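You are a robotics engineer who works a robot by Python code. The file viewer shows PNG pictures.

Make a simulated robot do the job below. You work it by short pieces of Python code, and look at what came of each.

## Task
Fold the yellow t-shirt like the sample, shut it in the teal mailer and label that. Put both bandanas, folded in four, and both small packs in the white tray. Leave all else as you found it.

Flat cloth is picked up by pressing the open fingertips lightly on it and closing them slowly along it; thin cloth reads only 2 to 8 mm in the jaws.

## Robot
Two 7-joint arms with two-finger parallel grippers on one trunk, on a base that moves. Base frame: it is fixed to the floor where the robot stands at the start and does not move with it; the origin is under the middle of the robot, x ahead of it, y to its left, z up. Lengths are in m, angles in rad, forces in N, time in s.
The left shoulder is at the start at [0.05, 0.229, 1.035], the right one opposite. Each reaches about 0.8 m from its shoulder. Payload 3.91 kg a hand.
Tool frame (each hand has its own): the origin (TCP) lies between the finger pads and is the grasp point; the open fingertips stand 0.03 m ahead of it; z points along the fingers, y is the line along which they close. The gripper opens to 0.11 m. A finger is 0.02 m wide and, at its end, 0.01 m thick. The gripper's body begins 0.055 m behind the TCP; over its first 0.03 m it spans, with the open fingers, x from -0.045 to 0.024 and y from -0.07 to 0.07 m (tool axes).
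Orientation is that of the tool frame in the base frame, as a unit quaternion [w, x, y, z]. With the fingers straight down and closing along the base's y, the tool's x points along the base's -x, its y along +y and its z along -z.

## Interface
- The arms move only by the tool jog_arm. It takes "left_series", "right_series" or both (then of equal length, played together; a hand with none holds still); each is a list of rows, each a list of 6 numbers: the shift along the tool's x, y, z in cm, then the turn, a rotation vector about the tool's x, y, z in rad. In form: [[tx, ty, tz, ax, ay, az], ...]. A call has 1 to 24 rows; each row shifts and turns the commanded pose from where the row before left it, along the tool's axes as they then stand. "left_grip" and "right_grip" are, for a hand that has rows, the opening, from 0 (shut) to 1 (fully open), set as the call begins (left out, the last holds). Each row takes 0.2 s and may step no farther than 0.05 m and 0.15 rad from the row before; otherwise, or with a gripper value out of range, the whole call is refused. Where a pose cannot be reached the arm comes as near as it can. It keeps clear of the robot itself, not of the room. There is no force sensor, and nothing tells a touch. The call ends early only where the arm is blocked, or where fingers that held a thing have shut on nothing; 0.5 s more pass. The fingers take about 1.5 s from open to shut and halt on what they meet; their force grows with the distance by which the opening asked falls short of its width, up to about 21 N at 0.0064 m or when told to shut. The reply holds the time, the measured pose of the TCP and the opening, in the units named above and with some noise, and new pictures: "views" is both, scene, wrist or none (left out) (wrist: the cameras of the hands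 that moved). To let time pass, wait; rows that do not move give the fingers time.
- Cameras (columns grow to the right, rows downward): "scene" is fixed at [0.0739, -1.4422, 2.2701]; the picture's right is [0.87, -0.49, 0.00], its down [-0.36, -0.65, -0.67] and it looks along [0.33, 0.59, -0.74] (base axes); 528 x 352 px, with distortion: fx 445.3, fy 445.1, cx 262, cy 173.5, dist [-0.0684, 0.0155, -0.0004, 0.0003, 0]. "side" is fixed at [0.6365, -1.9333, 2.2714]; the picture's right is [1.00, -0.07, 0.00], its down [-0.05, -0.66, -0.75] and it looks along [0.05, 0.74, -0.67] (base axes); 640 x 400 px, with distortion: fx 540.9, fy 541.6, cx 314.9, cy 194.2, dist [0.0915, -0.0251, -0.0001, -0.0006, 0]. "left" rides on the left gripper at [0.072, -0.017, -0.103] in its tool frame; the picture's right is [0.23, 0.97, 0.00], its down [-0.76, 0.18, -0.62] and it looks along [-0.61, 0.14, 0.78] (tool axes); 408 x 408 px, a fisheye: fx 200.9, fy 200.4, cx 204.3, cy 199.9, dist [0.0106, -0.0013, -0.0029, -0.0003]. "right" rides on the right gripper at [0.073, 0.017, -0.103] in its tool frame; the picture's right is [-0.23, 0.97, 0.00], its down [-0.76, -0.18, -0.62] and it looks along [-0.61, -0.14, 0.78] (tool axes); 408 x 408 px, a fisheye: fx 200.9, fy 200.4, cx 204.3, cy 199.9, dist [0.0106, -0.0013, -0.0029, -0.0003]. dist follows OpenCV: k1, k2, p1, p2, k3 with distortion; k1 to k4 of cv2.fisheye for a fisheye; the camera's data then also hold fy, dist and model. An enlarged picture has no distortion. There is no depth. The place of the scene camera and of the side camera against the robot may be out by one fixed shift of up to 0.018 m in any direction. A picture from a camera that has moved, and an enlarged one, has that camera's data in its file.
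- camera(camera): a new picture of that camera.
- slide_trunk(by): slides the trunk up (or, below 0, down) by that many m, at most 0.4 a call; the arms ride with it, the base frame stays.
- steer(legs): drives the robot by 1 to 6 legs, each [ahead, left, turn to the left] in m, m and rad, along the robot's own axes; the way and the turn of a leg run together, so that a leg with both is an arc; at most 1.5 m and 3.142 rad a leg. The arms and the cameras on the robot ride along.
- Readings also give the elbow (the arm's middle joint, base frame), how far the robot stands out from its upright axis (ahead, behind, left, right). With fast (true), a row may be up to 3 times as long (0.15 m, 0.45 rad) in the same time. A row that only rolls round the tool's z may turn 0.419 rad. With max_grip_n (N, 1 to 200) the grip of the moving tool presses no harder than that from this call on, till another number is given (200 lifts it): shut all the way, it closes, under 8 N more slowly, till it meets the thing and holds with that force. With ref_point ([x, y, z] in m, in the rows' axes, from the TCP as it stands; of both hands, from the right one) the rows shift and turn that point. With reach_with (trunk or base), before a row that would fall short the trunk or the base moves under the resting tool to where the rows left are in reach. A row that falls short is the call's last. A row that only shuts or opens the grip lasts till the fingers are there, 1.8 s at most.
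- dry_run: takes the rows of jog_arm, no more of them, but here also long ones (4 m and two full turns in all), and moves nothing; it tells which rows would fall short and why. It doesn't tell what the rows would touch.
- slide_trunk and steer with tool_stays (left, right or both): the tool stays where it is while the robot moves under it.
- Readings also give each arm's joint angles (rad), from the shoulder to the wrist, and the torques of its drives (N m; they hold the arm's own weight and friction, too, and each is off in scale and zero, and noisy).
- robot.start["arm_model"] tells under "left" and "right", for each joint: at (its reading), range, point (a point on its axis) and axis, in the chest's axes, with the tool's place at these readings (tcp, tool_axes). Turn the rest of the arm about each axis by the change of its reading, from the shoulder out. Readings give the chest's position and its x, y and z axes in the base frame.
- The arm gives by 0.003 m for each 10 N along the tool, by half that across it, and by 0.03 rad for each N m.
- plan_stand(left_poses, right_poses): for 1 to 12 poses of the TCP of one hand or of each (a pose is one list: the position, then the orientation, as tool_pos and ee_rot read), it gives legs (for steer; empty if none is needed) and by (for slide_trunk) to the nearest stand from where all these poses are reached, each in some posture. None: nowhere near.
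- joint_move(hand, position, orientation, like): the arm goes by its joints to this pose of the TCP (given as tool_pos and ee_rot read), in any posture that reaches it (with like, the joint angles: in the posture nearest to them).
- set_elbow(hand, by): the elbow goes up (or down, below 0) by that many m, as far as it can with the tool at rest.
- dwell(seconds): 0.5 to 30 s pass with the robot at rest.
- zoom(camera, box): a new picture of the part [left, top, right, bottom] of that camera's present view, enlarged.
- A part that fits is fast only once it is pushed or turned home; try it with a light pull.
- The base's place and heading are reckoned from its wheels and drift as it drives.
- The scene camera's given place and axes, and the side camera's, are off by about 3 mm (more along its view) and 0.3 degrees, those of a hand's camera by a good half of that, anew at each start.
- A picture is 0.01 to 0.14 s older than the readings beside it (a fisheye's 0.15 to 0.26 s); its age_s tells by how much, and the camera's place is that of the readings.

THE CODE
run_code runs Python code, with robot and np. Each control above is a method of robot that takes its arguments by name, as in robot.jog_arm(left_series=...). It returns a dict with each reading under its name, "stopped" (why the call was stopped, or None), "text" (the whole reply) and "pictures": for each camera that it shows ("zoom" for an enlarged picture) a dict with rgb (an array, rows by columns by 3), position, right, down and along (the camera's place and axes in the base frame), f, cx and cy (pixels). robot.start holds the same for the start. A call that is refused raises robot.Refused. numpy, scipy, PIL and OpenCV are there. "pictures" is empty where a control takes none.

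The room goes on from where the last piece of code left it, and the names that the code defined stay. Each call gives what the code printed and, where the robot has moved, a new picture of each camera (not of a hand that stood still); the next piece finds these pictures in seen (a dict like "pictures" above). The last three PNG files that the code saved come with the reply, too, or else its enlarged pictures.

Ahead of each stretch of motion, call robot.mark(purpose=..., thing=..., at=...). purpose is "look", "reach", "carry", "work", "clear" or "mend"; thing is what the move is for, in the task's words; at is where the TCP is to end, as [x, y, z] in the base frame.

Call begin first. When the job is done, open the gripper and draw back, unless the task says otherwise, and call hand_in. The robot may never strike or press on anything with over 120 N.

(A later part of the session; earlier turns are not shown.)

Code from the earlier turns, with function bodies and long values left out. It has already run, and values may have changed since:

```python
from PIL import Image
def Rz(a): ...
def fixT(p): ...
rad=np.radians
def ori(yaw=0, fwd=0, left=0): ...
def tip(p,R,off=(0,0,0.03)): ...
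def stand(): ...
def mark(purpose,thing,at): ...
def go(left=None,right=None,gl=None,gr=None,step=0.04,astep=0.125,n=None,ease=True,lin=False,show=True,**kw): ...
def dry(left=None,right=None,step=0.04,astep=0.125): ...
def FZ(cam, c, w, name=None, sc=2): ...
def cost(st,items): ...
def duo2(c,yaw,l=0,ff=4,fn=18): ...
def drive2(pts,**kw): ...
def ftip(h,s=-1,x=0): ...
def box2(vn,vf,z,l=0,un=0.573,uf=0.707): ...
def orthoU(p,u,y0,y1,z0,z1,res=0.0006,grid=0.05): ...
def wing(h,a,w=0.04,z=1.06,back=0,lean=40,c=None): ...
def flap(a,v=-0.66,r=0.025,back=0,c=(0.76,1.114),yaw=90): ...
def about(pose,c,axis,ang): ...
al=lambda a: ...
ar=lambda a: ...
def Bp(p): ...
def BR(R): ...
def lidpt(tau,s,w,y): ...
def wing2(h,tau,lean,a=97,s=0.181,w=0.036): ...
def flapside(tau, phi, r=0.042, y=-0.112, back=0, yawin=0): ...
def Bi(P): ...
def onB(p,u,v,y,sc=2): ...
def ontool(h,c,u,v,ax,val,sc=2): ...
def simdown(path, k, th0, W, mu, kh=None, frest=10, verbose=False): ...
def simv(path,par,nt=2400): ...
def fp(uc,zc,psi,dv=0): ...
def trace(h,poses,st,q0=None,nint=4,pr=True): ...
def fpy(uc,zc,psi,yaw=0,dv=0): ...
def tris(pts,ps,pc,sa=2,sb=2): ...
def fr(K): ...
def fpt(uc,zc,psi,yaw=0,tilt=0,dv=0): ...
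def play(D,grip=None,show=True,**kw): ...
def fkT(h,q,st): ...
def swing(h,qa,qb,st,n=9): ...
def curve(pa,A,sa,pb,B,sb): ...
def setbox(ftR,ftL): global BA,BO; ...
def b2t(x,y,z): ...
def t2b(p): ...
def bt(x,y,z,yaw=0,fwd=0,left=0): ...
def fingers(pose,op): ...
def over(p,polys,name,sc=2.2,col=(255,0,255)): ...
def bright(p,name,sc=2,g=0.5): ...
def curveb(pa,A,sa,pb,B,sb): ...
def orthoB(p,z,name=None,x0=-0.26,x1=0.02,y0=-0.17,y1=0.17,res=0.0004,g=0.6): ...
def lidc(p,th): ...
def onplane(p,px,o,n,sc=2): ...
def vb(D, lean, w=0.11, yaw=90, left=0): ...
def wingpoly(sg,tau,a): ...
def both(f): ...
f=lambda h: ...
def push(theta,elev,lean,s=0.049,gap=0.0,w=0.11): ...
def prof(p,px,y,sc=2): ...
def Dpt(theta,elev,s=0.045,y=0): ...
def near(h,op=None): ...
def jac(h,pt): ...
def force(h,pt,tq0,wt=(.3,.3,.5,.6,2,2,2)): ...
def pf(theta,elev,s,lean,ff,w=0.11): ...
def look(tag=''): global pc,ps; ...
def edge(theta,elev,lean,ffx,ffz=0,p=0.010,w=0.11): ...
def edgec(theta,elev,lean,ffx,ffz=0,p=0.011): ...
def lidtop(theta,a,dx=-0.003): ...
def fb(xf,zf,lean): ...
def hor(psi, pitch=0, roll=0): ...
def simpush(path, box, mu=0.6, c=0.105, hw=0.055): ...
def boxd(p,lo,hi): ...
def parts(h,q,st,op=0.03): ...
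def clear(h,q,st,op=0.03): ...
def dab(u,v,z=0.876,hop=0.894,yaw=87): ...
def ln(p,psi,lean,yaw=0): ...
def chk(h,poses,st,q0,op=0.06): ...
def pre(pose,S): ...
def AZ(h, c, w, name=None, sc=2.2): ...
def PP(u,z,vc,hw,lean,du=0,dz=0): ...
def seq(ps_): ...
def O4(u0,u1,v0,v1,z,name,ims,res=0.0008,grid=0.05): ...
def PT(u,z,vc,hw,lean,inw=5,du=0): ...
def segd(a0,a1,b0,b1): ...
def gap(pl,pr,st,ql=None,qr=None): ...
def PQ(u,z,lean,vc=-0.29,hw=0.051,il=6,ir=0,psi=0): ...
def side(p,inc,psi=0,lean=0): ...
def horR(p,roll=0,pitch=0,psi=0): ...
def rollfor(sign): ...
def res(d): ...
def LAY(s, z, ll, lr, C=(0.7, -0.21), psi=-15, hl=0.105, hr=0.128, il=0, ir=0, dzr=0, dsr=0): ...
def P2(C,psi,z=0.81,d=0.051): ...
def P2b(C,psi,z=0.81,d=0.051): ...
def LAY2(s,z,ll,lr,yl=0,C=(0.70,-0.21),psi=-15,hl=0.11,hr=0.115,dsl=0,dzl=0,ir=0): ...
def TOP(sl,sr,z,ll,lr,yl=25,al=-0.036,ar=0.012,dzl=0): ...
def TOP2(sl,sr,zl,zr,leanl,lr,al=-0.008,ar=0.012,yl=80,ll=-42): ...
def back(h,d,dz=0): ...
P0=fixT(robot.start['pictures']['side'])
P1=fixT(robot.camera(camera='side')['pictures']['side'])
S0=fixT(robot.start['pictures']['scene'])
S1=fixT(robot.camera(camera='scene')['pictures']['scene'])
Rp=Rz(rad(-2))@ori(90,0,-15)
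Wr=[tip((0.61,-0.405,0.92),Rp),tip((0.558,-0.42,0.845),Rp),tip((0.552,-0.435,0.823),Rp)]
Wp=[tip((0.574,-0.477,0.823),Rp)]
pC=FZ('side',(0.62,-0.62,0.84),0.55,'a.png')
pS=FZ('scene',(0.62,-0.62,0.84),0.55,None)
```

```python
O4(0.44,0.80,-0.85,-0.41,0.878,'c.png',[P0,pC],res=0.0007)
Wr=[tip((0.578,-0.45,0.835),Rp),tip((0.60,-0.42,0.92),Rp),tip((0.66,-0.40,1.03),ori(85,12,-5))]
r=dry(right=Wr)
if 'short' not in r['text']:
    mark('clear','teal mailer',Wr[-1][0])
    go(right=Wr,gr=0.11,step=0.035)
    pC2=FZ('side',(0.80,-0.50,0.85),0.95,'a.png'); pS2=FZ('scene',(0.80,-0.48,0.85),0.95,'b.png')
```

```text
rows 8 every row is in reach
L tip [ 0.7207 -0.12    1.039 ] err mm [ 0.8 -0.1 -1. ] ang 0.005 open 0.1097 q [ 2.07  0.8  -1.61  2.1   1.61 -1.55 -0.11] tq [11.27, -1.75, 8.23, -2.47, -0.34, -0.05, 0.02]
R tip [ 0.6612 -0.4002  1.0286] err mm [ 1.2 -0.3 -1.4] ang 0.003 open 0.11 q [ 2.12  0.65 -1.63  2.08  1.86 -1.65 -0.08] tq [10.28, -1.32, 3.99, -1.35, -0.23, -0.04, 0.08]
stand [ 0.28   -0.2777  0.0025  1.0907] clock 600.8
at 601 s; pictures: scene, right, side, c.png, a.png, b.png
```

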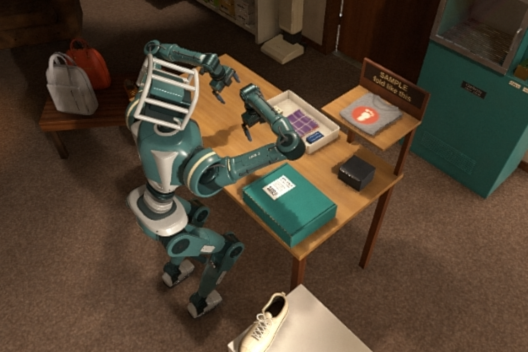

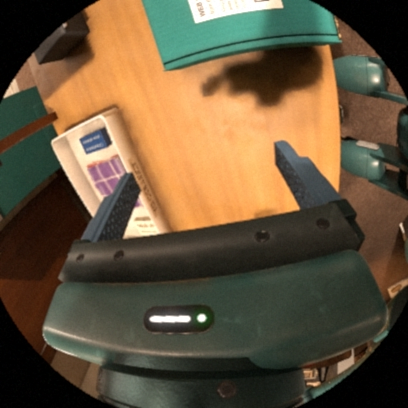

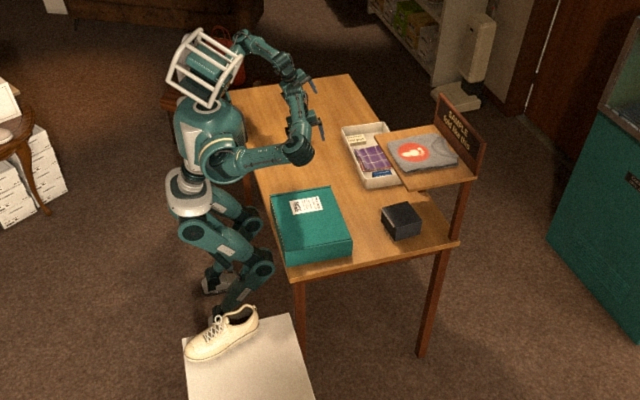

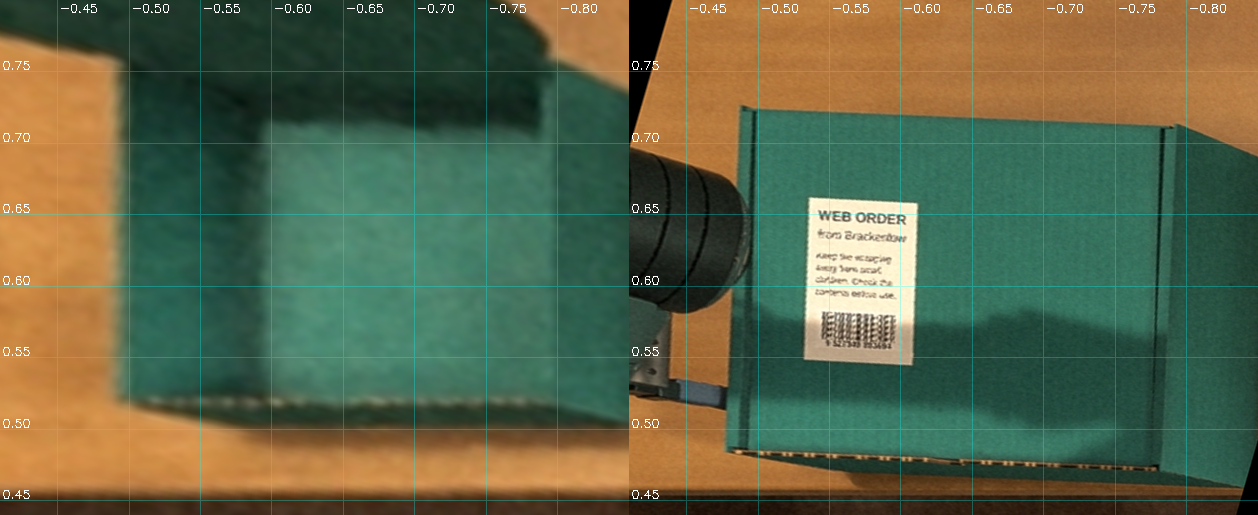

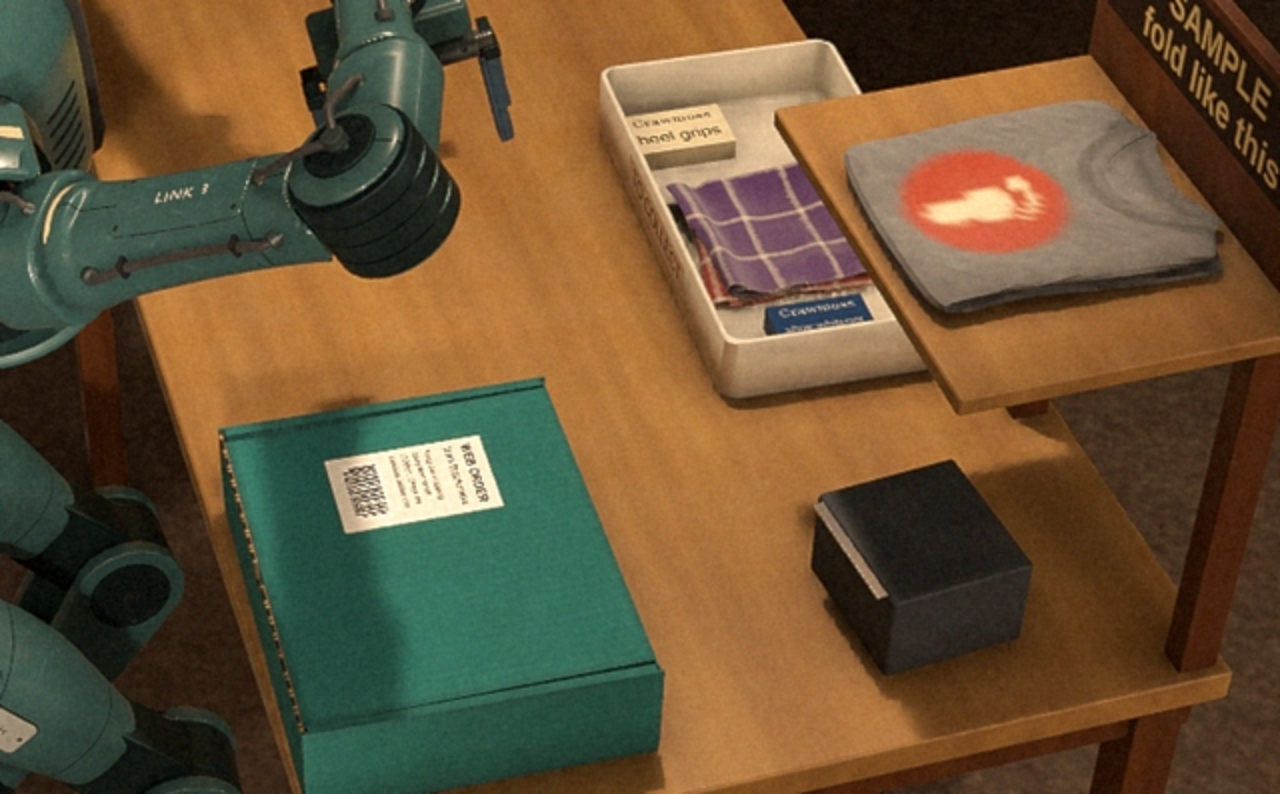

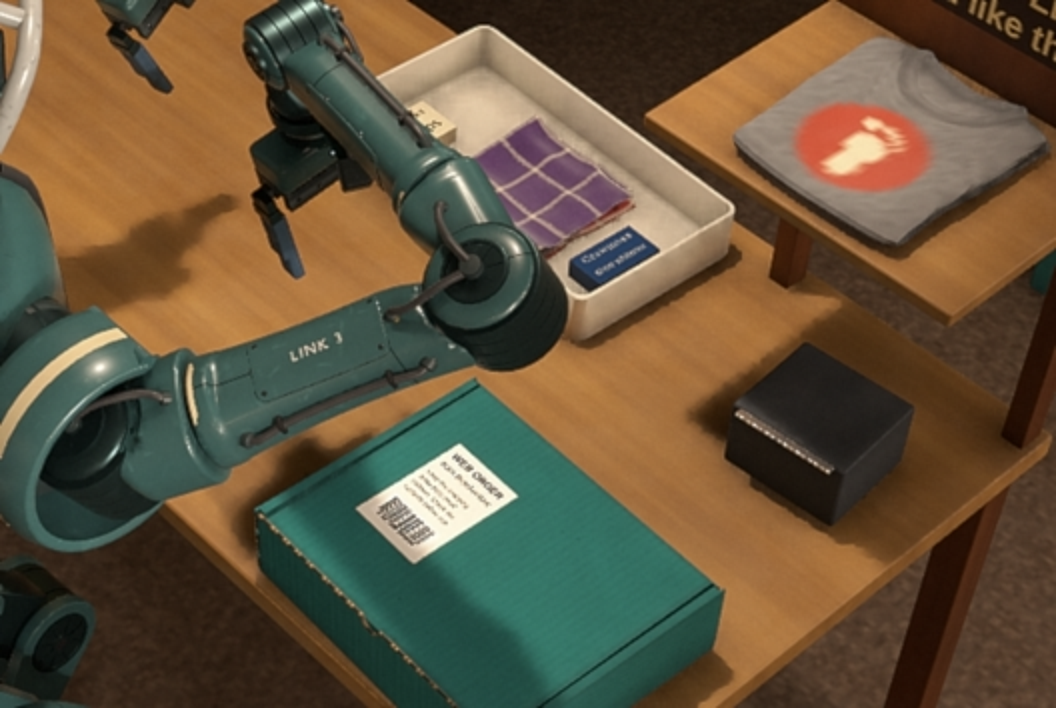

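Request:
hand_in()

```text
Handed in.
```

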